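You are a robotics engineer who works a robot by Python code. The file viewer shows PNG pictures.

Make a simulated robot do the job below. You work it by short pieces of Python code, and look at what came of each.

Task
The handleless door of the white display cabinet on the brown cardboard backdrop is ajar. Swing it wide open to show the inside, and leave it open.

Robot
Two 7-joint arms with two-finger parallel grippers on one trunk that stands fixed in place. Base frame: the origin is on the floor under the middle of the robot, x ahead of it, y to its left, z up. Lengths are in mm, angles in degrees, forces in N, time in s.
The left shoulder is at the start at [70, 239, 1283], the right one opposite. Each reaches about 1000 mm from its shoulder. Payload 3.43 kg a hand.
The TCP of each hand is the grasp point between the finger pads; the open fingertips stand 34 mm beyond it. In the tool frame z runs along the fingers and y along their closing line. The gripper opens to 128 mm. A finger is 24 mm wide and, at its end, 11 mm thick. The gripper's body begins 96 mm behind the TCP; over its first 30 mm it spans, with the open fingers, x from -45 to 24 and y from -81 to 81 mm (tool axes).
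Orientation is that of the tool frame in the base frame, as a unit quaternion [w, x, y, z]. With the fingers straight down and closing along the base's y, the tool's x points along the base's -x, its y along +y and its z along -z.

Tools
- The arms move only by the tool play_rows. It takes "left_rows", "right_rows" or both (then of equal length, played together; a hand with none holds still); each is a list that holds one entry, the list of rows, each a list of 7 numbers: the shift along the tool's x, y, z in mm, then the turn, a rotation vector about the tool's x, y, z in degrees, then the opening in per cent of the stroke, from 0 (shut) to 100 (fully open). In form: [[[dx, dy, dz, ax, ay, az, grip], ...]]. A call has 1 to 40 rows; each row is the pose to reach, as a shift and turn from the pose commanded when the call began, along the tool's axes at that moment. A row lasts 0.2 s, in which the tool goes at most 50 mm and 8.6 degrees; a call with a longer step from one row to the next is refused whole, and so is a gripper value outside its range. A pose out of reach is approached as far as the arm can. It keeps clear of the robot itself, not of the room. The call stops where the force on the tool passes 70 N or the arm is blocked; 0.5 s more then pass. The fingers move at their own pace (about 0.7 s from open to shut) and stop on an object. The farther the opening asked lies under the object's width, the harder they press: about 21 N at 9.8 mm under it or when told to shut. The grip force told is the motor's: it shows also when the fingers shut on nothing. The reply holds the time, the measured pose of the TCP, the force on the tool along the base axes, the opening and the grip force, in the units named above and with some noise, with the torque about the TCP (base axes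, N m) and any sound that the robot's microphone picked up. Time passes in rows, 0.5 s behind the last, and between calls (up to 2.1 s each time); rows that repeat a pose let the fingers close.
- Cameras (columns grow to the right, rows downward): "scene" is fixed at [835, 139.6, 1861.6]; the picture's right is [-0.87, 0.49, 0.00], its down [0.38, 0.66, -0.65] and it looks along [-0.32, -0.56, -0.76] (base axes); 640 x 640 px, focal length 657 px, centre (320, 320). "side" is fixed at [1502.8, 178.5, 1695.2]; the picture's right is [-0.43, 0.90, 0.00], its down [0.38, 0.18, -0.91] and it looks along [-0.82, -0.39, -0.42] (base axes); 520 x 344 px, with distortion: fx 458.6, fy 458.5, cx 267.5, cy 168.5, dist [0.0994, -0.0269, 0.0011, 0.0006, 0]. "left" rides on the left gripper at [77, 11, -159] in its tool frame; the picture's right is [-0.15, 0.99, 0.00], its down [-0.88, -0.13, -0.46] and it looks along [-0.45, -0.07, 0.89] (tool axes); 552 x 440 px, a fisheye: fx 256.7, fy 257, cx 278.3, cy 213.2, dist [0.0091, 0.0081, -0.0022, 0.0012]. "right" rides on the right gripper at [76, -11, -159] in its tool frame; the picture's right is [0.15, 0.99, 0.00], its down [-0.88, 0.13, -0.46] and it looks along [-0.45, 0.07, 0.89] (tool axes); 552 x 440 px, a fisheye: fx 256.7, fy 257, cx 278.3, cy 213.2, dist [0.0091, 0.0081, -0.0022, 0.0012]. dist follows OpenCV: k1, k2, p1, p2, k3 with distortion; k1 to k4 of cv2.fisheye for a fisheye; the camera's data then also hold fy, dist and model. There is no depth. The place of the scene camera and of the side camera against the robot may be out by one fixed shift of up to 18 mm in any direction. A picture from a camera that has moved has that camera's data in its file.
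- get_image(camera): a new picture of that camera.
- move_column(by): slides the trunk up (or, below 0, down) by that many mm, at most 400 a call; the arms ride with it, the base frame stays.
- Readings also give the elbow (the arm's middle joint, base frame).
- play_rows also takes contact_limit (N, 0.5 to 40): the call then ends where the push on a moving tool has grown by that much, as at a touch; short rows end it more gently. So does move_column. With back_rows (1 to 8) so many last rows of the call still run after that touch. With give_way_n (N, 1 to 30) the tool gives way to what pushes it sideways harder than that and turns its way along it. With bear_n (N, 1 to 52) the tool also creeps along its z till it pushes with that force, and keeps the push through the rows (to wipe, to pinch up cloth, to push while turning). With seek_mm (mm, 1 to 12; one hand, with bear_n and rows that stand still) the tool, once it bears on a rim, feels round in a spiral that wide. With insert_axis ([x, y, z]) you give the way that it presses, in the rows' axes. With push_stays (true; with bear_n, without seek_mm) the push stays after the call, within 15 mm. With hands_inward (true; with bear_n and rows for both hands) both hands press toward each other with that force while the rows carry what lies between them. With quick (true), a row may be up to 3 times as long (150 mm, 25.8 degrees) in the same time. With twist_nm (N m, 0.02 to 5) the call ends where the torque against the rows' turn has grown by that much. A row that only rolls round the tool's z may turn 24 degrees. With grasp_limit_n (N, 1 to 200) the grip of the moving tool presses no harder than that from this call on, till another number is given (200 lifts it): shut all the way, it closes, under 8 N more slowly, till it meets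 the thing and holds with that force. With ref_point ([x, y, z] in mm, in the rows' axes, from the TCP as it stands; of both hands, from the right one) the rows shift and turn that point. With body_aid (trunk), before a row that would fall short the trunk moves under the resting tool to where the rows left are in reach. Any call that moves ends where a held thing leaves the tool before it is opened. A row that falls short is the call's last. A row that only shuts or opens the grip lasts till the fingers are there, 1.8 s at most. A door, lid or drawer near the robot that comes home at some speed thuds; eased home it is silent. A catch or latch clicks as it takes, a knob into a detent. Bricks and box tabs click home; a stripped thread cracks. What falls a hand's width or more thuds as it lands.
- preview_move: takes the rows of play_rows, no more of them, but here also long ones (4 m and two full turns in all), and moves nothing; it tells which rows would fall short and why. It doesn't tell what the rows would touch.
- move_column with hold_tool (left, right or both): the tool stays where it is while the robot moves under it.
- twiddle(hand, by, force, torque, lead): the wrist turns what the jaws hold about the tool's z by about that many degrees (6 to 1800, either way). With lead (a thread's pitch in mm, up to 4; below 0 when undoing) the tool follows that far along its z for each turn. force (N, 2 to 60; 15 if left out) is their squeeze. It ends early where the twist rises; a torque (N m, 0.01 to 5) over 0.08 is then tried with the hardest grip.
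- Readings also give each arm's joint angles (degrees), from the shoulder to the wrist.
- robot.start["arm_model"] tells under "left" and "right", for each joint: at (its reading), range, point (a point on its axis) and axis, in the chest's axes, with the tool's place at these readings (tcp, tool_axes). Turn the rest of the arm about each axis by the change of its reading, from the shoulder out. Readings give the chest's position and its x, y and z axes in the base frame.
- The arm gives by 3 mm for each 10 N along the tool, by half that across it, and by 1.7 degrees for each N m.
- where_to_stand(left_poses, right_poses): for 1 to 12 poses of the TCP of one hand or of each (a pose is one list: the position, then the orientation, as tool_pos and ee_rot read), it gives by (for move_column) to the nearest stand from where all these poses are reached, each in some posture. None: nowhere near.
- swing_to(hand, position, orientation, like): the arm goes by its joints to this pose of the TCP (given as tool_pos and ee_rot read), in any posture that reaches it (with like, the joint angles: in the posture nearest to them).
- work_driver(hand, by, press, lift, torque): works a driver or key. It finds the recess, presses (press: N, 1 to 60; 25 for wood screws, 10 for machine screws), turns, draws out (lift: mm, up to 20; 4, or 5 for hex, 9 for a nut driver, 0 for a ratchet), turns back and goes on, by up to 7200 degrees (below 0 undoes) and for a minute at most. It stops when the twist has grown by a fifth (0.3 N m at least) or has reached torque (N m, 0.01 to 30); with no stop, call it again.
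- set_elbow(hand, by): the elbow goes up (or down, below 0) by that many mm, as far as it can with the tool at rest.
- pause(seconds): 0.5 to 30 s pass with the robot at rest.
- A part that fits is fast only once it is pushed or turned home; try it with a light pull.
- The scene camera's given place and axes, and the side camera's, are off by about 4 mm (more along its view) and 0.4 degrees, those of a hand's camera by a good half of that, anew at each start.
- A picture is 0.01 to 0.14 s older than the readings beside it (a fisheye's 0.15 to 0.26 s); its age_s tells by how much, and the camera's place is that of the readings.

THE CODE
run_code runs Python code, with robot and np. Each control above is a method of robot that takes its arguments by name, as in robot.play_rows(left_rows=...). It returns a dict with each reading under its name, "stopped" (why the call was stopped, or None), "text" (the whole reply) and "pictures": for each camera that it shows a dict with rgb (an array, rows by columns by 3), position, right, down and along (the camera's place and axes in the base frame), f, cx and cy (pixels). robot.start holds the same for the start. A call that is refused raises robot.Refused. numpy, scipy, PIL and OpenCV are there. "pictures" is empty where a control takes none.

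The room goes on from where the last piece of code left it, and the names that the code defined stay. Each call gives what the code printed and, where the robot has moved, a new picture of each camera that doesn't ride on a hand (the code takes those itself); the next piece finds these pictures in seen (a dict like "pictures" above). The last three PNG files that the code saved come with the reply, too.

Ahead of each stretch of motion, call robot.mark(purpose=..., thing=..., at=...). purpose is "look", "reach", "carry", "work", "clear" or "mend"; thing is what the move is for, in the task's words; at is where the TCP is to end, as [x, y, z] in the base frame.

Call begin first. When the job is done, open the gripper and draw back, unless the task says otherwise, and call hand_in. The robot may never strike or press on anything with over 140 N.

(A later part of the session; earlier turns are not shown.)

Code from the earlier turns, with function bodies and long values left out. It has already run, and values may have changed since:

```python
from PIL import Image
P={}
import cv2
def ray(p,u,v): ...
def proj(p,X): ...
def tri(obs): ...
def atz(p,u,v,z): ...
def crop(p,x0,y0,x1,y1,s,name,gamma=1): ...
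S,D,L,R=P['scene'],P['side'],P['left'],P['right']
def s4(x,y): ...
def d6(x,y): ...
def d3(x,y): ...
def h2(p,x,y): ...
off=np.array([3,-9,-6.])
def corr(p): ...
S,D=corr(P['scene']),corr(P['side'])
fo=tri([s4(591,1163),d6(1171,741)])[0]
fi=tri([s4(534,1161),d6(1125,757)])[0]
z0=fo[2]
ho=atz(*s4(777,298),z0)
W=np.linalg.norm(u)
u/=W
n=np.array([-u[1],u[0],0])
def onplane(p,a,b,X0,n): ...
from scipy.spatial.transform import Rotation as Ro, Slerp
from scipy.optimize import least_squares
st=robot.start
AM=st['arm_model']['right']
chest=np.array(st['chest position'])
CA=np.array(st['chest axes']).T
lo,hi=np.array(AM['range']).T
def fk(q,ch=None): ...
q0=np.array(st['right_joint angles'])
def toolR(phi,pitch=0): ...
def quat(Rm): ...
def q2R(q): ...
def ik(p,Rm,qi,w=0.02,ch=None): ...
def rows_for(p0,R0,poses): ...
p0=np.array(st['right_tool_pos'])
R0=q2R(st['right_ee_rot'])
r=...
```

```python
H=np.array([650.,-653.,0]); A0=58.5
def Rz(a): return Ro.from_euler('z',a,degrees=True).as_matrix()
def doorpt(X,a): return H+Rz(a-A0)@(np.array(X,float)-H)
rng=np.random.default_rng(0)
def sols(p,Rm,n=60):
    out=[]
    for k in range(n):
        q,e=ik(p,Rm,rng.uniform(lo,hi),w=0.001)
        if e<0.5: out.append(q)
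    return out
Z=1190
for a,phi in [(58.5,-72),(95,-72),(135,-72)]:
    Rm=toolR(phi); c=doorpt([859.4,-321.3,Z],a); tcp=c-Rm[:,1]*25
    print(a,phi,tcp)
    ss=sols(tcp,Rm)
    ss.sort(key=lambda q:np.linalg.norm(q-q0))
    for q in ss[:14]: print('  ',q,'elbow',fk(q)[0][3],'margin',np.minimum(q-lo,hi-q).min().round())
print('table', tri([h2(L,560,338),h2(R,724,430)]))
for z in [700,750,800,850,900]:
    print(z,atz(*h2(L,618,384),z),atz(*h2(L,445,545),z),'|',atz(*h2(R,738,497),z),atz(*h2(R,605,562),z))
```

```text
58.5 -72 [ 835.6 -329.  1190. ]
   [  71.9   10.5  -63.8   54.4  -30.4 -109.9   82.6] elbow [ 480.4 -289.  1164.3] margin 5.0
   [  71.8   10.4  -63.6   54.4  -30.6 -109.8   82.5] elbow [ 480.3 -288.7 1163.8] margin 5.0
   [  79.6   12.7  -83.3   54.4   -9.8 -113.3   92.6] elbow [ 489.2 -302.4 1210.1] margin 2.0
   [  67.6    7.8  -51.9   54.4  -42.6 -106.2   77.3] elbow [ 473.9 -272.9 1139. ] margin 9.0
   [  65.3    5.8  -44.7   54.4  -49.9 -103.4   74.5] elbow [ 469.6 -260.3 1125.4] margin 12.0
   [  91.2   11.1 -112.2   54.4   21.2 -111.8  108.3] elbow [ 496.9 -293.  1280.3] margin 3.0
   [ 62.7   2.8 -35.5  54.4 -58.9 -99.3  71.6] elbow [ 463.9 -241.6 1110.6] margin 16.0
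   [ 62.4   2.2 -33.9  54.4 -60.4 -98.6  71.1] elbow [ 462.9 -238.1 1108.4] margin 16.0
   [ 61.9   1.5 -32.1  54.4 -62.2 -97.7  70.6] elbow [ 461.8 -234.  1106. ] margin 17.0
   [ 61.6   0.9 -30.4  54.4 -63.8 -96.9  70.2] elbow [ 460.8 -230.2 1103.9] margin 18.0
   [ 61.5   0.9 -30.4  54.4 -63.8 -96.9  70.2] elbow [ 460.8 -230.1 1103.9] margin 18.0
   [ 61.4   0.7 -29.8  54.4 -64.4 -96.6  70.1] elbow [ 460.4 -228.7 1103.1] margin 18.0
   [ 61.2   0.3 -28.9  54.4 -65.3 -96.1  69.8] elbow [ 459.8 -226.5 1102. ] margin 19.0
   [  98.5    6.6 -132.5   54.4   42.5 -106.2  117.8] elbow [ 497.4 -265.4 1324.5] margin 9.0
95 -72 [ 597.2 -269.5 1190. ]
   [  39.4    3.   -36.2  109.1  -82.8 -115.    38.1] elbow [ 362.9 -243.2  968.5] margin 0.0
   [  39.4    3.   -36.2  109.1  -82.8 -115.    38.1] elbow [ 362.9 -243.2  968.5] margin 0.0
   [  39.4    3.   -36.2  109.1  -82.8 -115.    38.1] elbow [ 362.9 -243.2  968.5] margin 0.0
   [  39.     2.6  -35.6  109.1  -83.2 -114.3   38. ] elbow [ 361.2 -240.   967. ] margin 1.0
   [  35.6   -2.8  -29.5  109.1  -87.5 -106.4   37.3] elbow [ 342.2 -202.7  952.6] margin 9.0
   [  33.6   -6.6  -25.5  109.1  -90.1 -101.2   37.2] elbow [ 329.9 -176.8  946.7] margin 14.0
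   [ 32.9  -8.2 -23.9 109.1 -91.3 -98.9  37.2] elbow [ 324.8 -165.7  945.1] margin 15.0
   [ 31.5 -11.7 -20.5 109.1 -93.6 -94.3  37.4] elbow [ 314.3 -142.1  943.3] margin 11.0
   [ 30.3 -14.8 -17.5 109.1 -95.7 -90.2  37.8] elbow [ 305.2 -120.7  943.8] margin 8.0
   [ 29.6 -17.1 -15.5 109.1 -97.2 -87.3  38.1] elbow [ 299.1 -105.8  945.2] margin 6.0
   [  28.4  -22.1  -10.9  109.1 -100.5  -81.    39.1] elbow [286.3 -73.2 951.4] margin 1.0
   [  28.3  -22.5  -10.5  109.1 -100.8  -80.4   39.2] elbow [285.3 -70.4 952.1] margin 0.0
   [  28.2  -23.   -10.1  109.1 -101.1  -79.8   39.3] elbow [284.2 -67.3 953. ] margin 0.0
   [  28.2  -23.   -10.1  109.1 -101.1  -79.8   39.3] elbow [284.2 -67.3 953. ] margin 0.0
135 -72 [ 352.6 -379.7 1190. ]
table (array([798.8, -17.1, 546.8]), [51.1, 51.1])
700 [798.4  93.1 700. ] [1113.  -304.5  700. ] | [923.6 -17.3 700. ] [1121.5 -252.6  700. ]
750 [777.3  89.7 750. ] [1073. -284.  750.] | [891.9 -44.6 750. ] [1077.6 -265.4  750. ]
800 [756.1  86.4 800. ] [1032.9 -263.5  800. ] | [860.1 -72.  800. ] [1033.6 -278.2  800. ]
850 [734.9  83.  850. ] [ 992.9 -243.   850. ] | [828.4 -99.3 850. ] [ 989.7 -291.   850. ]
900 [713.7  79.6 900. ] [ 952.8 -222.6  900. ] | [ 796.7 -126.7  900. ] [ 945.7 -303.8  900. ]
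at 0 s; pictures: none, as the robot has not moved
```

```python
def use(side):
    global AM,lo,hi
    AM=st['arm_model'][side]; lo,hi=np.array(AM['range']).T
Z=1340.
FI=np.array([859.9,-322.,Z])
def hook(a,phi,depth=30,gap=0,flip=False):
    # far pad (64 mm off the axis) on the door's inner edge, fingertip 'depth' past the edge
    Rm=toolR(phi); c=doorpt(FI,a); m=np.radians(phi-(a-180))
    extra=max(0,-np.tan(m))*depth
    tcp=c+Rm[:,1]*(gap+extra-64)+Rm[:,2]*(depth-34)
    return tcp,(Rm@Rz(180) if flip else Rm)
use('left')
ql=np.array(st['left_joint angles']); pl=np.array(st['left_tool_pos']); Rl=q2R(st['left_ee_rot'])
for flip in [False,True]:
    print('flip',flip)
    p1,R1=hook(58.5,-72,-40,20,flip)
    sl=Slerp([0,1],Ro.from_matrix([Rl,R1]))
    path=[(pl+(p1-pl)*s,sl(s).as_matrix()) for s in np.linspace(0,1,11)[1:]]
    path+=[hook(58.5,-72,30,15,flip)]+[hook(a,-72+12*(a-58.5)/85,30,0,flip) for a in np.linspace(58.5,143.5,9)]
    q=ql
    for p,Rm in path:
        q,e=ik(p,Rm,q); pts=fk(q)[0]; print(p,q,round(e,1),'el',pts[3],'wr',pts[5])
    print(robot.preview_move(left_rows=[rows_for(pl,Rl,[(p,Rm,100) for p,Rm in path])])['text'])
use('right')
for tgt in [[260,-640,1349],[220,-650,1300],[200,-620,1200],[220,-640,1100]]:
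    q=q0
    for s in np.linspace(0,1,8)[1:]: q,e=ik(p0+(np.array(tgt)-p0)*s,R0,q)
    print(tgt,q,e,fk(q)[0][3]); print(robot.preview_move(right_rows=[rows_for(p0,R0,[(tgt,R0,100)])])['text'])
print('wall',atz(S,330,275,0),atz(S,570,322,0))
```

```text
flip False
[ 549.9   -2.4 1369.7] [ 111.2   14.3  -68.6   89.5  -74.5  108.7 -104. ] 0.0 el [ 459.9  315.6 1447.5] wr [ 519.9   21.1 1602.6]
[ 577.1  -31.6 1366.4] [ 109.3   14.1  -67.7   90.8  -81.9  101.3 -110.2] 0.0 el [ 465.2  314.2 1435. ] wr [ 520.1   18.5 1589.8]
[ 604.4  -60.8 1363.1] [ 106.8   14.1  -67.1   92.1  -89.1   93.2 -116. ] 0.0 el [ 471.5  313.9 1417.6] wr [ 524.6   17.2 1571. ]
[ 631.6  -90.  1359.8] [ 103.6   14.   -66.6   92.9  -96.1   84.3 -121.8] 0.0 el [ 478.4  313.2 1395.2] wr [ 534.3   16.1 1546.8]
[ 658.9 -119.2 1356.5] [  99.8   13.6  -66.2   92.7 -102.5   74.8 -128.2] 0.0 el [ 485.3  310.6 1368.3] wr [ 549.8   14.1 1517.8]
[ 686.2 -148.4 1353.2] [  95.6   12.7  -65.8   90.9 -107.9   64.4 -135.6] 0.0 el [ 491.4  304.1 1338.1] wr [ 571.7   10.3 1485.1]
[ 713.4 -177.6 1349.9] [  91.3   11.   -65.1   87.  -110.8   53.2 -145.2] 0.0 el [ 496.   291.9 1306.7] wr [ 600.     3.6 1449.8]
[ 740.7 -206.8 1346.6] [  87.2    8.2  -64.1   80.5 -108.8   41.6 -159.5] 0.0 el [ 498.7  271.4 1276.7] wr [ 634.7   -6.6 1413. ]
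[ 767.9 -236.  1343.3] [  95.     7.8  -83.4   72.8  -90.1   16.2 -172. ] 8.8 el [ 497.2  264.8 1324.5] wr [ 664.7  -24.7 1374.9]
[ 795.2 -265.2 1340. ] [ 108.4   -3.2 -121.9   54.4 -117.1  -27.5 -120.8] 0.0 el [ 480.2  187.4 1401.4] wr [ 722.2  -40.8 1340. ]
[ 812.1 -333.3 1340. ] [ 104.5  -17.5 -130.2   30.3 -122.1  -33.6 -104.4] 0.0 el [ 464.    86.5 1363.3] wr [ 739.1 -108.9 1340. ]
[ 797.8 -338.  1340. ] [ 106.   -15.1 -126.2   37.8 -120.1  -29.6 -110.5] 0.0 el [ 466.5  101.7 1376.9] wr [ 724.8 -113.5 1340. ]
[ 733.6 -306.6 1340. ] [  99.5    0.9  -97.1   68.8 -129.2   -4.5 -129.5] 0.0 el [ 493.9  213.2 1350.5] wr [ 654.8  -84.1 1340.1]
[ 664.5 -287.6 1340. ] [  89.5    6.6  -80.4   88.4 -144.5   15.8 -127.4] 0.0 el [ 499.6  256.6 1284.8] wr [ 579.9  -67.3 1340. ]
[ 592.8 -281.9 1340. ] [  84.     7.2  -73.9  103.3 -154.1   31.6 -122.3] 0.0 el [ 497.8  261.4 1247.2] wr [ 502.5  -63.8 1340. ]
[ 521.  -289.5 1340. ] [  81.2    3.9  -71.8  114.2 -161.1   46.2 -117.6] 0.0 el [ 496.3  237.  1227.7] wr [ 425.   -73.9 1340. ]
[ 451.7 -310.4 1340. ] [  67.3   -8.5  -61.7  120.9 -164.    64.7 -132.8] 0.1 el [ 463.3  147.4 1136. ] wr [ 350.1  -97.4 1340.1]
[ 389.6 -342.6 1340. ] [  85.1  -10.9  -73.3  122.1 -164.    71.  -110. ] 17.6 el [ 484.3  127.2 1257.3] wr [ 289.4 -128.8 1361.5]
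[ 336.4 -385.1 1340. ] [ 139.6  -22.2 -101.5  119.3 -164.    69.1  -42.1] 10.0 el [ 324.5   47.3 1571.9] wr [ 215.2 -182.1 1348.7]
[ 292.4 -437.1 1340. ] [ 120.8  -23.   -90.3  115.  -164.    69.6  -66.8] 30.6 el [ 398.2   41.6 1478.6] wr [ 203.1 -208.1 1360.3]
left hand would fall short: row 9, 10, 11, 12, 13, 18, 19, 20 (row 9: joint 7 at its end (1 is at the shoulder); short by 10.0 mm and 3.0 degrees; the last pose is in reach with the trunk moved by -300.0 mm; with body_aid the robot looks for a place from which the rows are in reach)
flip True
[ 549.9   -2.4 1369.7] [109.8  13.3 -68.8  80.3 -65.3 110.6 -93.7] 0.0 el [ 465.2  307.7 1438. ] wr [ 572.4   32.1 1602.1]
[ 577.1  -31.6 1366.4] [107.   11.8 -67.5  73.2 -63.9 105.4 -89.9] 0.0 el [ 473.7  296.7 1419.5] wr [ 615.7   40.1 1587.9]
[ 604.4  -60.8 1363.1] [104.   10.4 -66.   67.3 -62.6  99.3 -85.7] 0.0 el [ 481.2  286.8 1399.5] wr [ 652.1   47.9 1567.1]
[ 631.6  -90.  1359.8] [100.8   9.1 -64.3  62.9 -61.5  92.3 -81.2] 0.0 el [ 487.7  277.9 1377.6] wr [ 681.3   53.5 1540.5]
[ 658.9 -119.2 1356.5] [ 97.5   8.  -62.5  60.1 -60.8  84.1 -76.3] 0.0 el [ 493.   269.9 1353.8] wr [ 702.9   55.1 1509.3]
[ 686.2 -148.4 1353.2] [ 93.9   6.8 -60.9  58.6 -60.6  74.8 -71.1] 0.0 el [ 497.   261.6 1328.4] wr [ 717.5   51.2 1475.1]
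[ 713.4 -177.6 1349.9] [ 90.3   5.4 -59.6  58.  -61.1  64.4 -65.4] 0.0 el [ 499.3  251.3 1302.4] wr [ 725.6   40.4 1439.4]
[ 740.7 -206.8 1346.6] [ 87.    3.5 -58.9  57.6 -62.2  53.1 -59.4] 0.0 el [ 499.9  237.1 1277.7] wr [ 728.2   21.8 1403.8]
[ 767.9 -236.  1343.3] [ 84.2   0.8 -58.8  56.7 -63.8  41.  -53. ] 0.0 el [ 498.5  217.2 1256.5] wr [ 726.6   -5.2 1370.2]
[ 795.2 -265.2 1340. ] [ 82.2  -2.8 -59.8  54.3 -65.6  28.5 -46.1] 0.0 el [ 495.1  189.7 1241.8] wr [ 722.3  -40.7 1340. ]
[ 812.1 -333.3 1340. ] [ 85.6 -17.2 -51.7  30.2 -60.4  34.2 -62.8] 0.0 el [ 472.3   87.8 1272.7] wr [ 739.2 -108.9 1340. ]
[ 797.8 -338.  1340. ] [ 84.4 -14.8 -55.7  37.7 -62.7  30.4 -56.2] 0.0 el [ 477.5  103.5 1262.1] wr [ 724.9 -113.5 1340. ]
[ 733.6 -306.6 1340. ] [ 81.5  -2.  -64.8  68.7 -94.1  20.6 -13.1] 0.0 el [ 494.7  194.3 1234. ] wr [ 655.   -84.1 1340. ]
[ 664.5 -287.6 1340. ] [  71.6   -0.9  -54.3   88.4 -126.4   33.9   10.9] 0.0 el [ 482.3  206.  1166.2] wr [ 580.   -67.3 1340. ]
[ 592.8 -281.9 1340. ] [  65.4   -2.6  -51.1  103.3 -141.6   46.    22.2] 0.0 el [ 467.   194.5 1124.6] wr [ 502.6  -63.8 1340. ]
[ 521.  -289.5 1340. ] [  61.5   -6.8  -51.7  114.2 -152.9   57.4   29.7] 0.0 el [ 451.2  162.8 1099.8] wr [ 425.1  -73.9 1340. ]
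[ 451.7 -310.4 1340. ] [  59.1  -13.4  -55.4  120.9 -163.2   68.    35. ] 0.0 el [ 432.   113.4 1088.5] wr [ 350.1  -97.4 1340. ]
[ 389.6 -342.6 1340. ] [  85.   -10.9  -73.2  122.1 -164.    71.    69.9] 17.6 el [ 484.2  127.1 1256.4] wr [ 289.5 -128.7 1361.5]
[ 336.4 -385.1 1340. ] [ 139.6  -22.2 -101.5  119.3 -164.    69.1  137.9] 10.0 el [ 324.7   47.4 1571.8] wr [ 215.3 -182.1 1348.7]
[ 292.4 -437.1 1340. ] [ 120.8  -23.   -90.3  115.  -164.    69.6  113.2] 30.6 el [ 398.3   41.6 1478.5] wr [ 203.1 -208.1 1360.3]
left hand would fall short: row 20 (row 20: joint 2 at its end (1 is at the shoulder); short by 44.0 mm and 1.0 degrees; the last pose is in reach with the trunk moved by -300.0 mm; with body_aid the robot looks for a place from which the rows are in reach)
[260, -640, 1349] [  46.6  116.4  -18.4  102.2  116.4 -115.     3.5] 0.0024693770749070736 [ -40.  -628.4 1430.2]
every row is in reach
[220, -650, 1300] [  61.3  119.6  -35.8  108.7  113.8 -111.6    0.4] 0.0023286497853247288 [ -88.  -621.9 1400.3]
every row is in reach
[200, -620, 1200] [ 60.2 129.  -53.7 123.1 111.9 -90.1   0.1] 0.0023334353779034013 [-136.1 -589.5 1424. ]
every row is in reach
[220, -640, 1100] [ 49.3 126.8 -65.6 122.9 104.8 -69.7  -1.3] 0.0025252094228825645 [ -97.1 -601.  1445.4]
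every row is in reach
wall [  -89.6 -1424.4     0. ] [-739.9 -776.8    0. ]
at 0 s; pictures: scene, side
```

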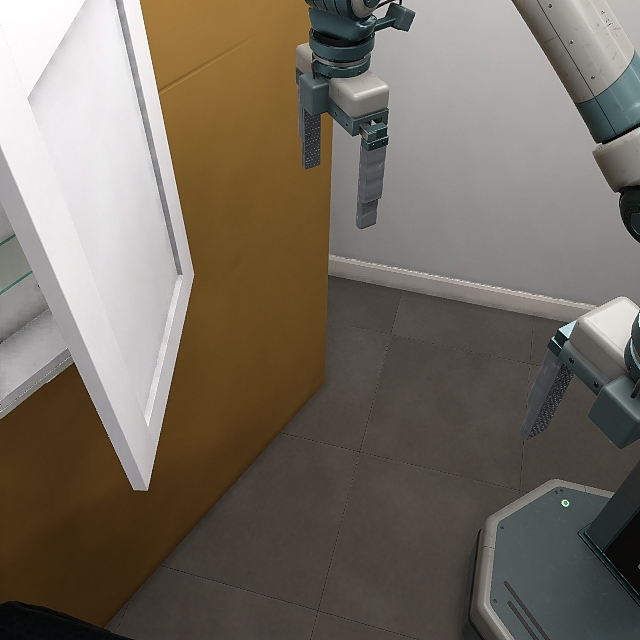

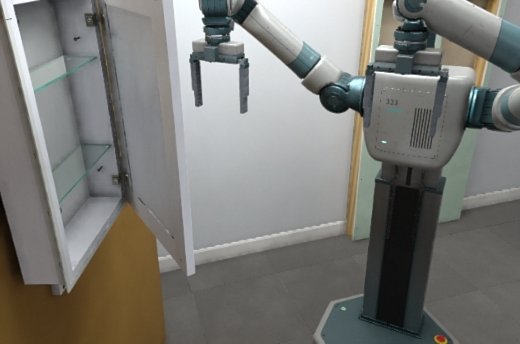

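```python
def ease(n,ramp=0.25):
    t=np.linspace(0,1,2001); v=np.clip(np.minimum(t,1-t)/ramp,0,1); v=v*v*(3-2*v); s=np.cumsum(v); s/=s[-1]
    return np.interp(np.arange(1,n+1)/n,t,s)
def phi_of(a): return -72-10*max(0,(a-100)/40)
use('left')
p1,R1=hook(58.5,-72,-30,20,True)
sl=Slerp([0,1],Ro.from_matrix([Rl,R1]))
c1=p1-R1[:,2]*110
ss=ease(22)
lp=[((1-s)**2*pl+2*s*(1-s)*c1+s*s*p1,sl(s).as_matrix(),100) for s in ss]
rt=np.array([280,-630,1320.])
rp=[(p0+(rt-p0)*s,R0,100) for s in ss]
def handpts(p,Rm):
    pts=[[x,y,z] for x in(-12,12) for y in(-81,-75,-64,64,75,81) for z in np.linspace(-96,34,27)]+[[x,y,z] for x in(-45,0,45,100) for y in np.linspace(-85,85,9) for z in(-96,-130,-180)]
    return np.array(pts)@Rm.T+p
def doordist(X,a):
    Y=(X-H)@Rz(a-A0)+H-fo; s=Y@u; t=Y@n
    return np.hypot(np.maximum(0,np.maximum(s,-387-s)),np.maximum(0,np.maximum(t,-19-t))).min()
print([round(doordist(handpts(p,Rm),A0)) for p,Rm,_ in lp], doordist(handpts(*hook(58.5,-72,30,20,True)),A0))
full=lp+[(*hook(58.5,-72,30,20,True),100)]+[(*hook(a,phi_of(a),30,0,True),100) for a in np.linspace(58.5,143.5,12)]
print(robot.preview_move(left_rows=[rows_for(pl,Rl,full)],right_rows=[rows_for(p0,R0,rp+[rp[-1]]*13)])['text'])
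q=ql
for p,Rm,_ in full:
    q,e=ik(p,Rm,q)
print(q,e,fk(q)[0])
```

```text
[373, 366, 350, 326, 298, 272, 239, 206, 176, 148, 123, 101, 81, 64, 53, 47, 40, 37, 36, 35, 35, 35] 20.10860630644336
every row is in reach
[  65.1  -23.   -66.8  115.2 -159.7   57.8   42.5] 0.0014006644195237448 [[  70.4  162.7 1283.4]
 [  70.3  238.9 1283.3]
 [ 177.7  188.7 1233.6]
 [ 422.9   44.  1134.1]
 [ 391.3  -43.8 1197. ]
 [ 276.6 -180.9 1340. ]
 [ 283.4 -235.5 1340. ]
 [ 305.8 -415.1 1340. ]]
at 0 s; pictures: scene, side
```

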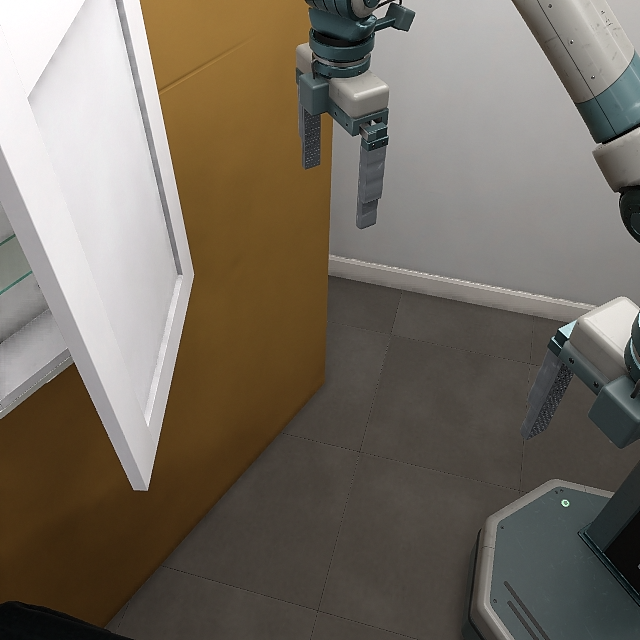

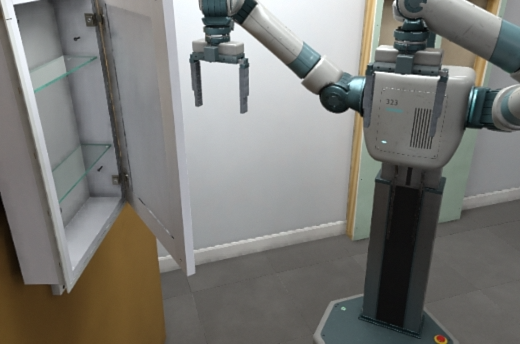

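```python
robot.mark(purpose="reach",thing="door of the white display cabinet",at=[float(x) for x in p1])
r=robot.play_rows(left_rows=[rows_for(pl,Rl,lp)],right_rows=[rows_for(p0,R0,rp)])
print(r['text']); print(p1,quat(R1))
def overlay(p,a,name,s=2):
    im=cv2.resize(p['rgb'],None,fx=s,fy=s,interpolation=cv2.INTER_CUBIC)
    for X,col in [(fo,(255,0,0)),(fi,(0,0,255)),(ho,(0,200,0))]:
        pts=[doorpt([X[0],X[1],z],a) for z in np.linspace(1069,1640,20)]
        for x,y in proj(p,pts): cv2.circle(im,(int((x+.5)*s),int((y+.5)*s)),2,col,-1)
    Image.fromarray(im).save(name)
L1=robot.get_image(camera='left')['pictures']['left']; overlay(L1,A0,'a.png')
```

```text
time_s: 5.7
left_tool_pos: [796.6, -273.8, 1342.7]
left_ee_rot: [0.415, 0.572, -0.415, 0.574]
left_wrist_force: [0.8, 0.3, -0.1]
left_wrist_torque: [-0.01, 0.0, 0.01]
left_opening: 127.9
left_grasp_force: 0.1
left_joint angles: [88.5, -0.9, -74.1, 54.2, -42.3, 21.4, -56.7]
left_elbow: [501.2, 202.3, 1279.7]
right_tool_pos: [278.6, -628.2, 1323.4]
right_ee_rot: [-0.002, 0.001, 1.0, 0.0]
right_wrist_force: [0.3, 0.2, -0.4]
right_wrist_torque: [-0.04, 0.02, 0.01]
right_opening: 127.9
right_grasp_force: 0.0
right_joint angles: [37.4, 126.8, -24.9, 106.0, 122.7, -98.0, -1.3]
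right_elbow: [-55.3, -590.9, 1494.1]
left joints allow a turn about the tool's z of: [130.0, -290.0]
right joints allow a turn about the tool's z of: [190.0, -180.0]
trunk travel left (down, up): [-763.0, 177.0]
chest position: [4.5, -2.8, 1281.9]
chest axes: [[1.0, 0.0, -0.003], [0.0, 1.0, 0.0023], [0.003, -0.0023, 1.0]]
[ 798.3 -274.7 1340. ] [0.4156269377774534, 0.5720614028176844, -0.41562693777745335, 0.5720614028176843]
at 6 s; pictures: scene, side, a.png
```

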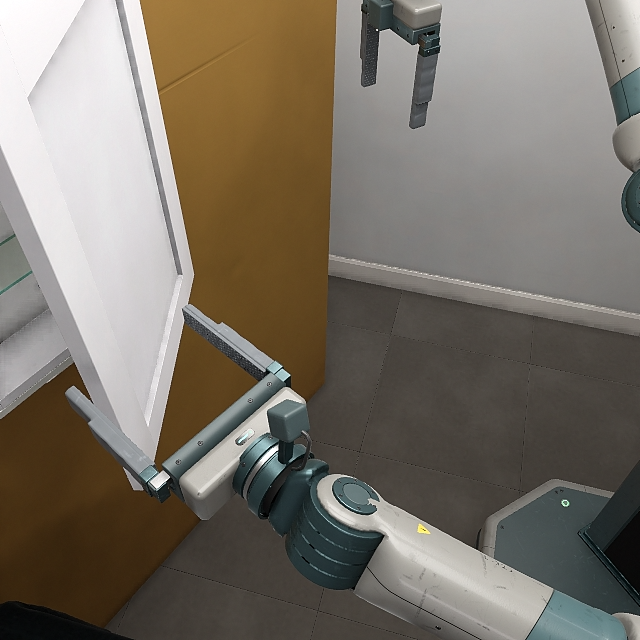

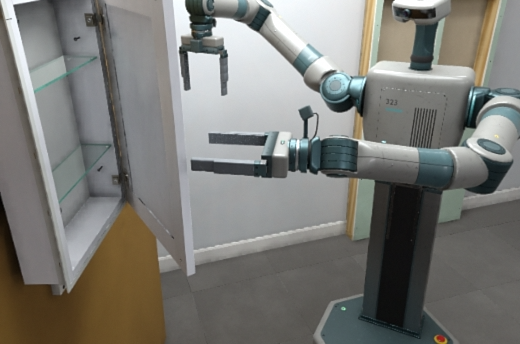

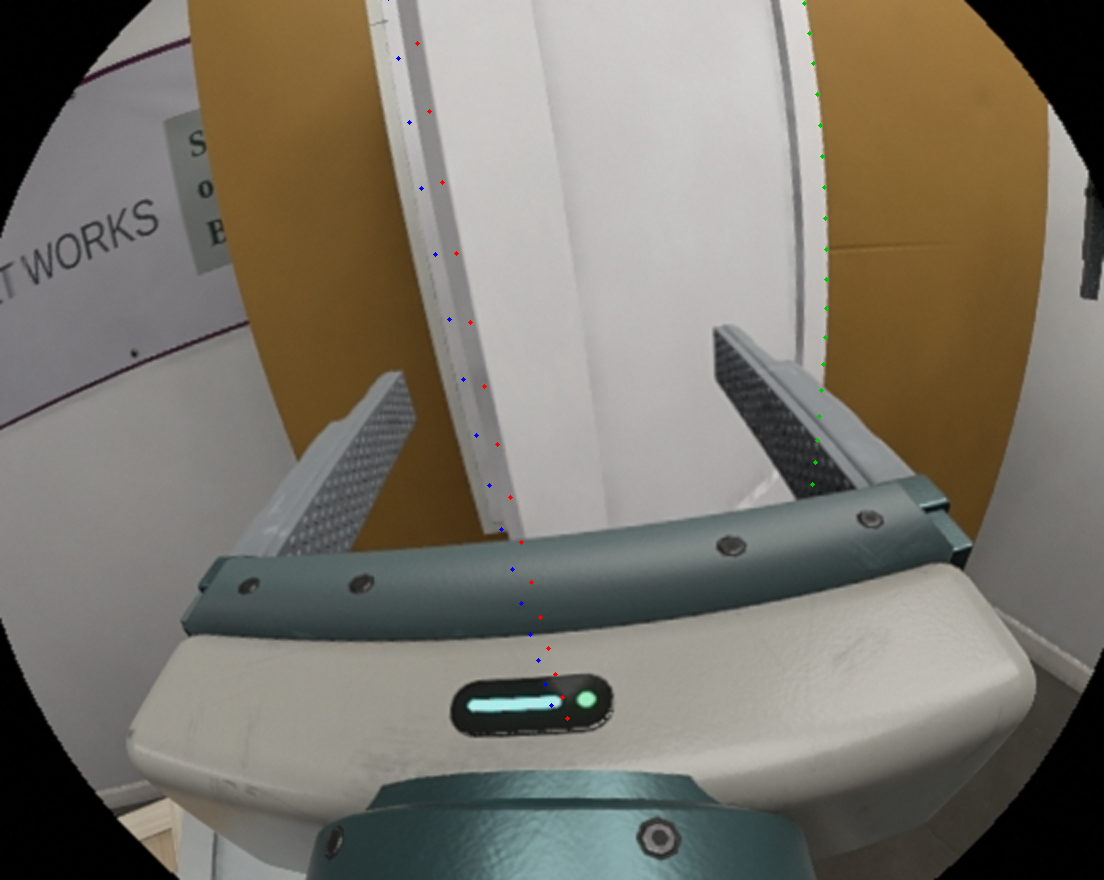

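```python
def brief(r):
    print({k:r.get(k) for k in ['stopped','time_s','left_tool_pos','left_ee_rot','left_wrist_force','left_wrist_torque','left_opening','left_joint angles','left_elbow']})
    for l in r['text'].split('\n'):
        if 'sound' in l.lower() or 'short' in l.lower(): print(l)
cur=(p1,R1)
pa=hook(58.5,-72,30,20,True)[0]; pb=hook(58.5,-72,30,3,True)[0]
path=[((1-s)**2*p1+2*s*(1-s)*pa+s*s*pb,R1,100) for s in ease(7)]
robot.mark(purpose="reach",thing="door of the white display cabinet",at=[float(x) for x in pb])
r=robot.play_rows(left_rows=[rows_for(*cur,path)]); brief(r); cur=(pb,R1)
if r['stopped'] is None and np.linalg.norm(r['left_wrist_force'])<6 and np.linalg.norm(np.array(r['left_tool_pos'])-pb)<6:
    path=[(*hook(58.5+s*41,-72,30,3*(1-s),True),100) for s in ease(28,0.3)]
    robot.mark(purpose="work",thing="door of the white display cabinet",at=[float(x) for x in path[-1][0]])
    r=robot.play_rows(left_rows=[rows_for(*cur,path)]); brief(r); cur=path[-1][:2]
    L2=robot.get_image(camera='left')['pictures']['left']; overlay(L2,99.5,'a.png')
    S2=corr(robot.get_image(camera='scene')['pictures']['scene']); overlay(S2,99.5,'b.png')
```

```text
{'stopped': None, 'time_s': 7.4, 'left_tool_pos': [800.9, -334.7, 1343.4], 'left_ee_rot': [0.415, 0.571, -0.415, 0.574], 'left_wrist_force': [-0.4, 0.3, 0.2], 'left_wrist_torque': [0.01, -0.02, -0.01], 'left_opening': 127.9, 'left_joint angles': [88.8, -11.4, -70.2, 40.1, -42.2, 25.0, -61.9], 'left_elbow': [483.0, 125.7, 1281.6]}
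{'stopped': None, 'time_s': 13.2, 'left_tool_pos': [526.2, -280.0, 1342.1], 'left_ee_rot': [0.415, 0.571, -0.416, 0.573], 'left_wrist_force': [0.1, 0.0, -0.1], 'left_wrist_torque': [0.01, -0.03, -0.01], 'left_opening': 127.9, 'left_joint angles': [118.1, 6.7, -110.6, 112.8, -21.8, -34.5, -41.6], 'left_elbow': [455.8, 257.8, 1476.8]}
at 13 s; pictures: scene, side, a.png, b.png
```

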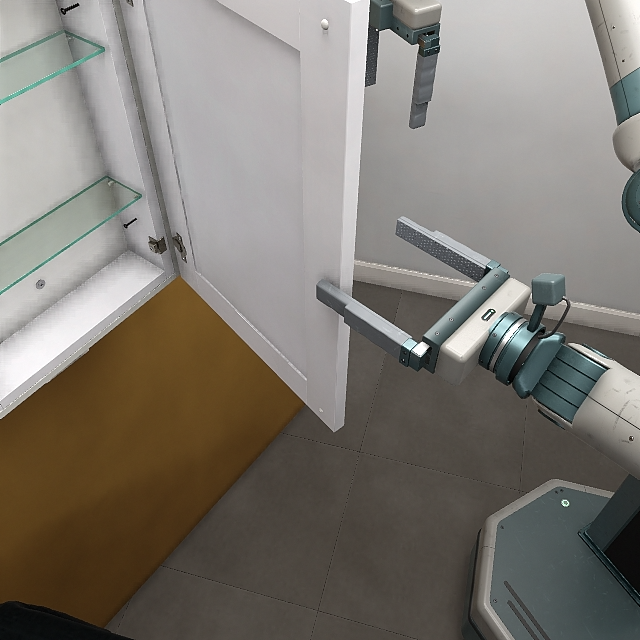

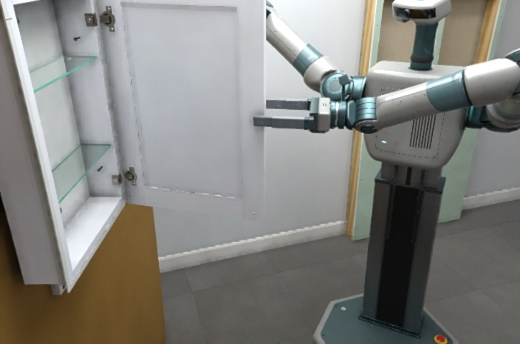

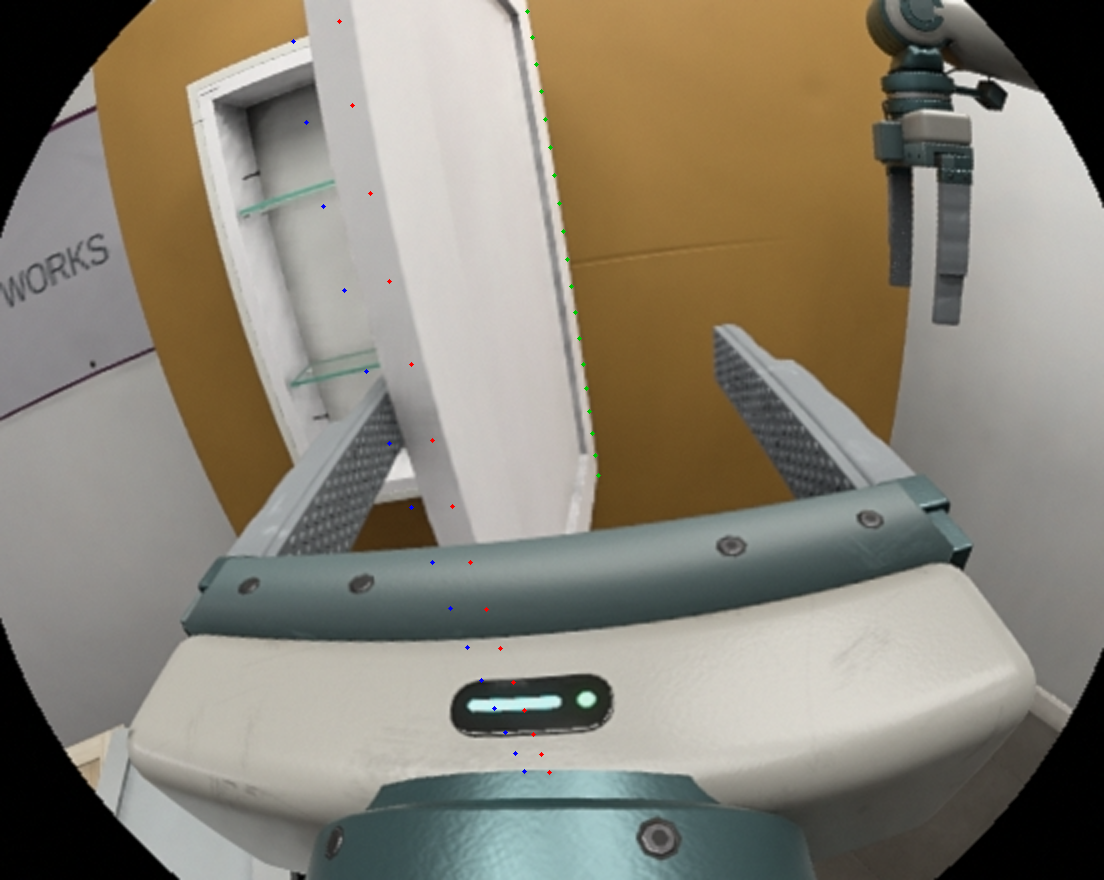

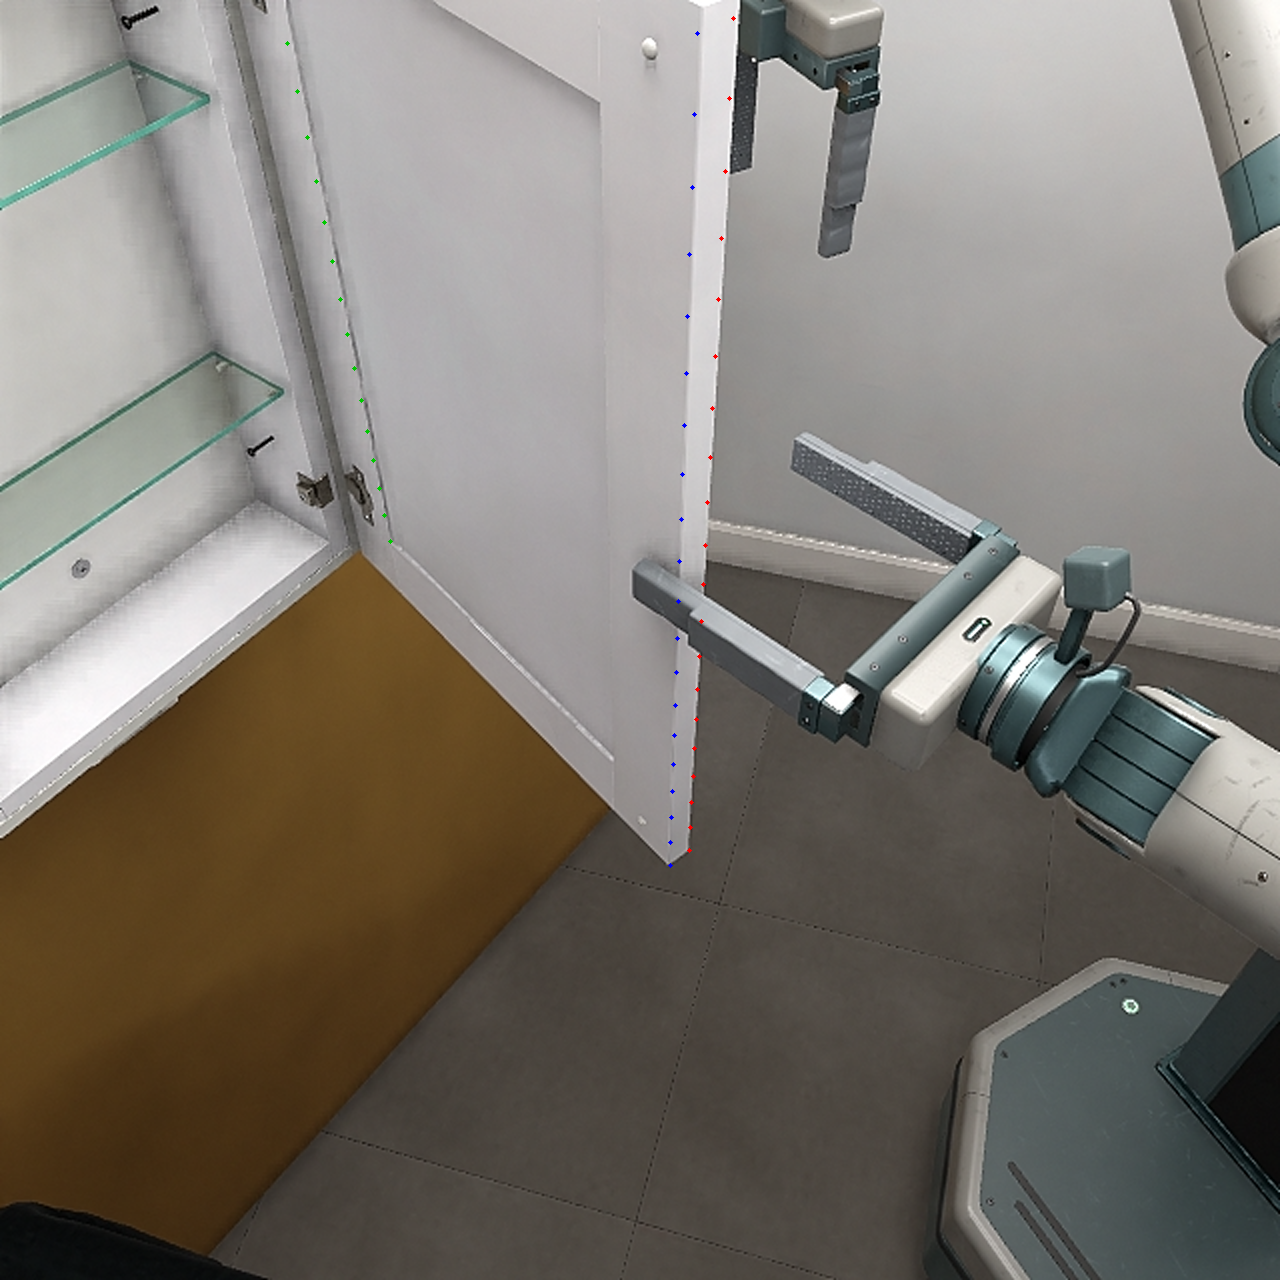

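```python
path=[(*hook(a,phi_of(a),28,2,True),100) for a in np.linspace(99.5,139.5,21)[1:]]
pv=robot.preview_move(left_rows=[rows_for(*cur,path)]); print(pv['text'])
if 'every row' in pv['text']:
    robot.mark(purpose="work",thing="door of the white display cabinet",at=[float(x) for x in path[-1][0]])
    r=robot.play_rows(left_rows=[rows_for(*cur,path)],contact_limit=6); print(r['text']); print(path[-1][0])
    L3=robot.get_image(camera='left')['pictures']['left']; overlay(L3,139.5,'a.png')
    S3=corr(robot.get_image(camera='scene')['pictures']['scene']); overlay(S3,139.5,'b.png')
```

```text
every row is in reach
time_s: 21.4
left_tool_pos: [362.7, -343.6, 1344.4]
left_ee_rot: [0.447, 0.547, -0.447, 0.548]
left_wrist_force: [3.0, 1.0, 0.8]
left_wrist_torque: [-0.02, -0.05, 0.15]
left_opening: 127.9
left_grasp_force: 0.1
left_joint angles: [125.2, -6.4, -105.6, 123.1, -11.3, -49.8, -44.0]
left_elbow: [419.7, 162.6, 1516.6]
right_tool_pos: [278.6, -628.0, 1322.1]
right_ee_rot: [-0.002, 0.002, 1.0, 0.0]
right_wrist_force: [0.3, 0.1, -0.4]
right_wrist_torque: [0.0, 0.0, 0.02]
right_opening: 127.9
right_grasp_force: 0.1
right_joint angles: [37.2, 126.8, -24.8, 105.9, 122.7, -98.0, -1.2]
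right_elbow: [-54.8, -590.6, 1495.4]
left joints allow a turn about the tool's z of: [60.0, -200.0]
trunk travel left (down, up): [-762.0, 178.0]
chest position: [3.2, -3.1, 1283.1]
chest axes: [[1.0, -0.0003, -0.0023], [0.0003, 1.0, 0.0024], [0.0023, -0.0024, 1.0]]
stopped in row 16 (left hand): the force on the tool changed by as much as was asked; the commanded pose now lies on the row's line, as far along as the tool got
[ 318.1 -393.2 1340. ]
at 21 s; pictures: scene, side, a.png, b.png
```

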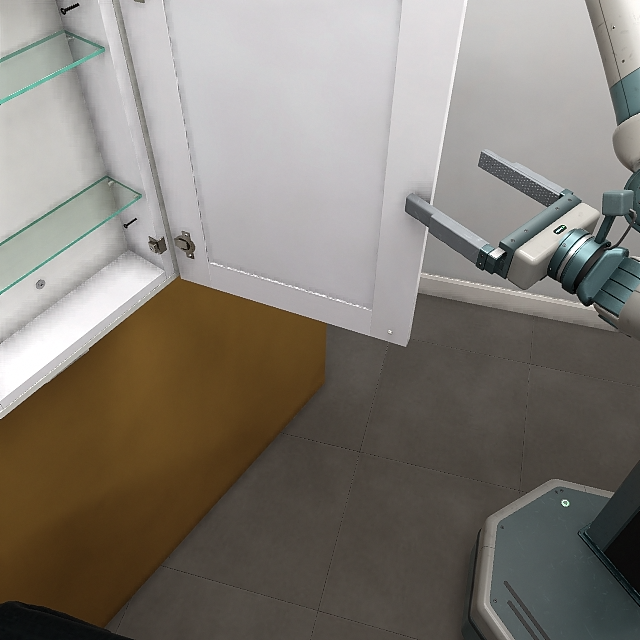

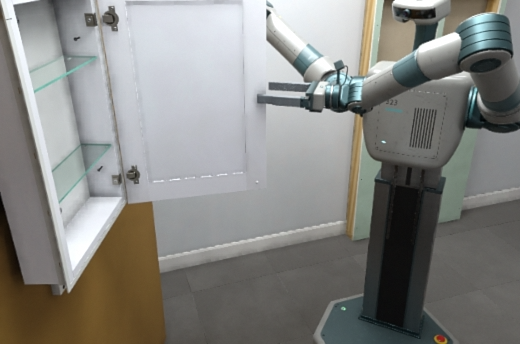

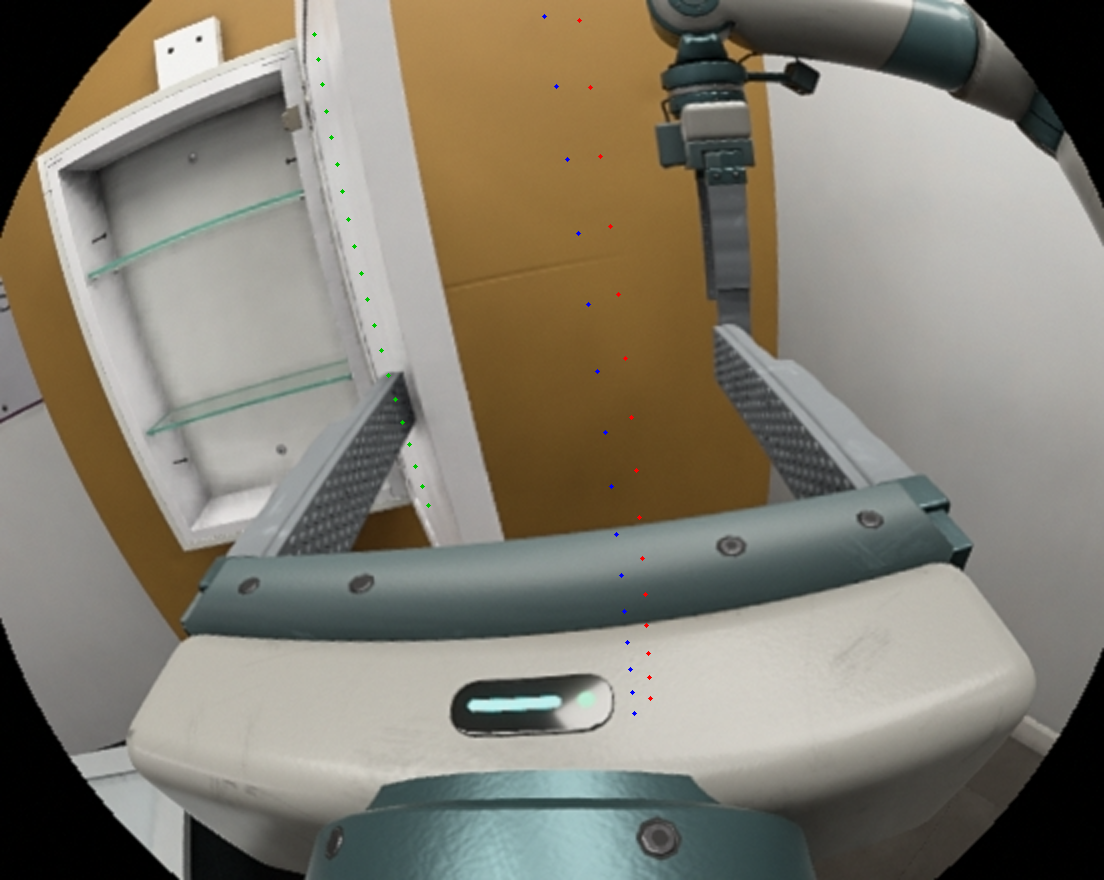

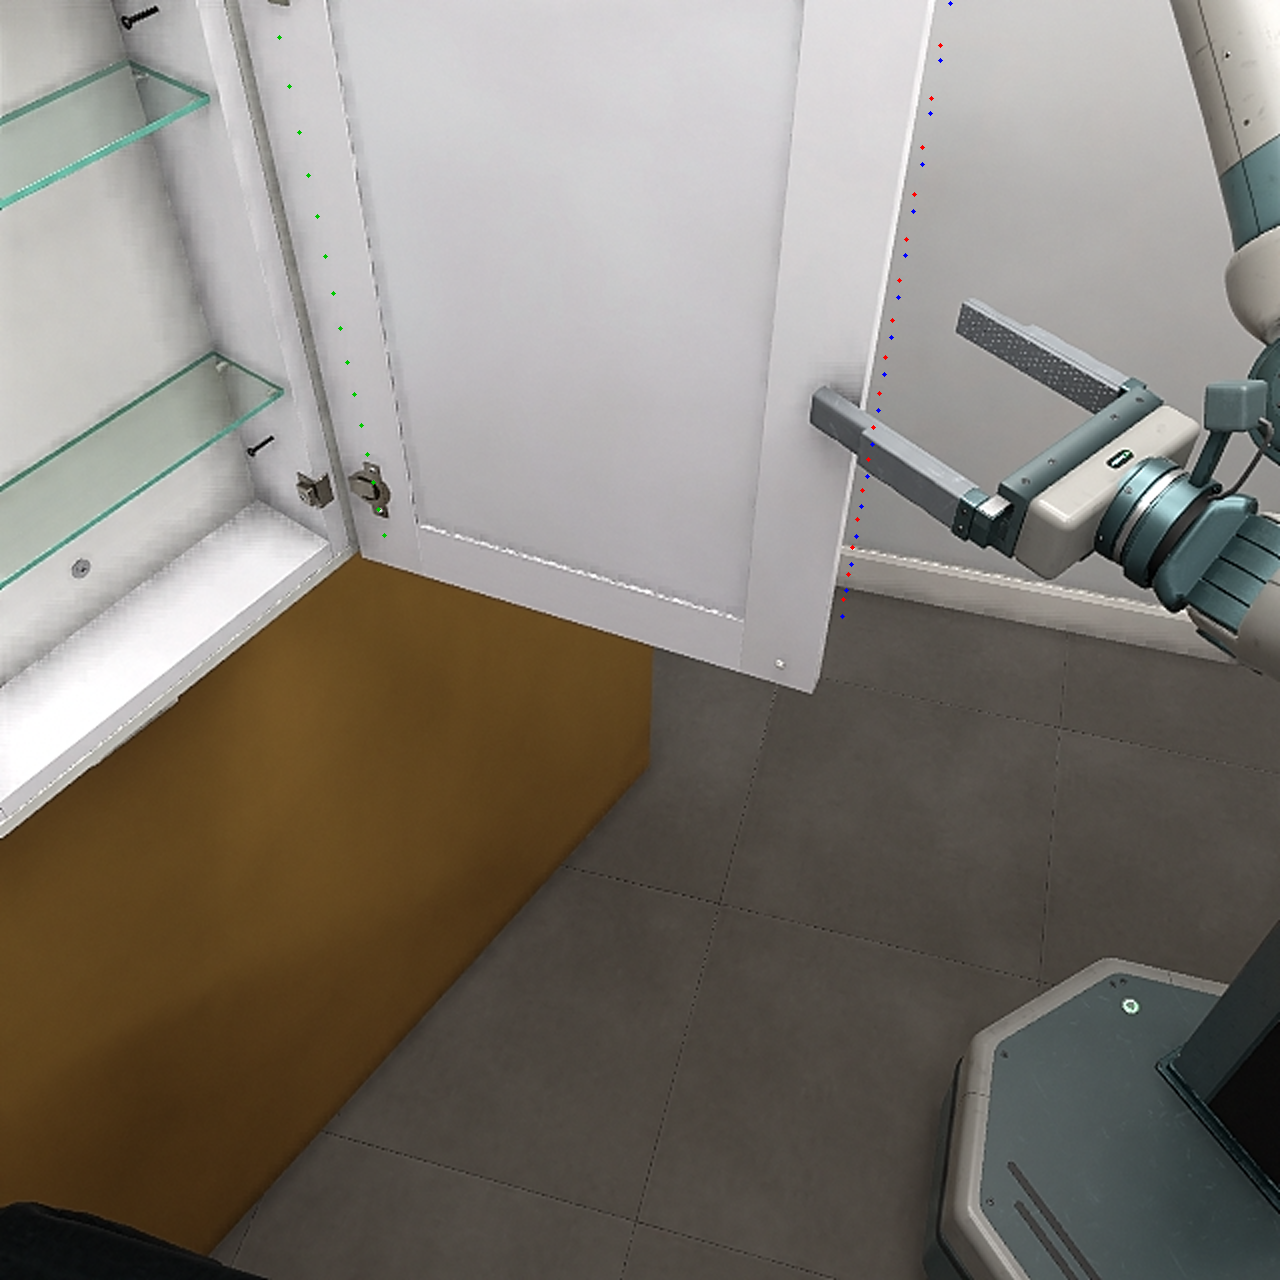

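```python
pc=np.array(r['left_tool_pos']); Rc=q2R(r['left_ee_rot'])
d=np.array([0,-70.,-130.])
path=[(pc+Rc@d*s,Rc,100) for s in ease(10,0.35)]
print([round(doordist(handpts(p,Rm),129.3)) for p,Rm,_ in path])
rows=rows_for(pc,Rc,path)
pv=robot.preview_move(left_rows=[rows]); print(pv['text'])
if 'every row' in pv['text']:
    robot.mark(purpose="clear",thing="door of the white display cabinet",at=[float(x) for x in path[-1][0]])
    r=robot.play_rows(left_rows=[rows]); brief(r)
    L4=robot.get_image(camera='left')['pictures']['left']; overlay(L4,129.3,'a.png')
    S4=corr(robot.get_image(camera='scene')['pictures']['scene']); overlay(S4,129.3,'b.png')
    e=atz(*h2(S4,813,693),z0)-atz(*h2(S4,362,557),z0); print('open by',np.degrees(np.arctan2(e[1],e[0]))-23.6)
```

```text
[10, 17, 32, 51, 70, 84, 96, 106, 112, 113]
every row is in reach
{'stopped': None, 'time_s': 24.0, 'left_tool_pos': [406.6, -204.9, 1343.9], 'left_ee_rot': [0.45, 0.545, -0.45, 0.546], 'left_wrist_force': [1.0, 1.0, 0.2], 'left_wrist_torque': [0.01, -0.01, 0.0], 'left_opening': 127.9, 'left_joint angles': [121.6, 15.7, -109.7, 135.2, -21.9, -40.9, -44.3], 'left_elbow': [433.2, 322.4, 1489.2]}
open by 105.23607505592776
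at 24 s; pictures: scene, side, a.png, b.png
```

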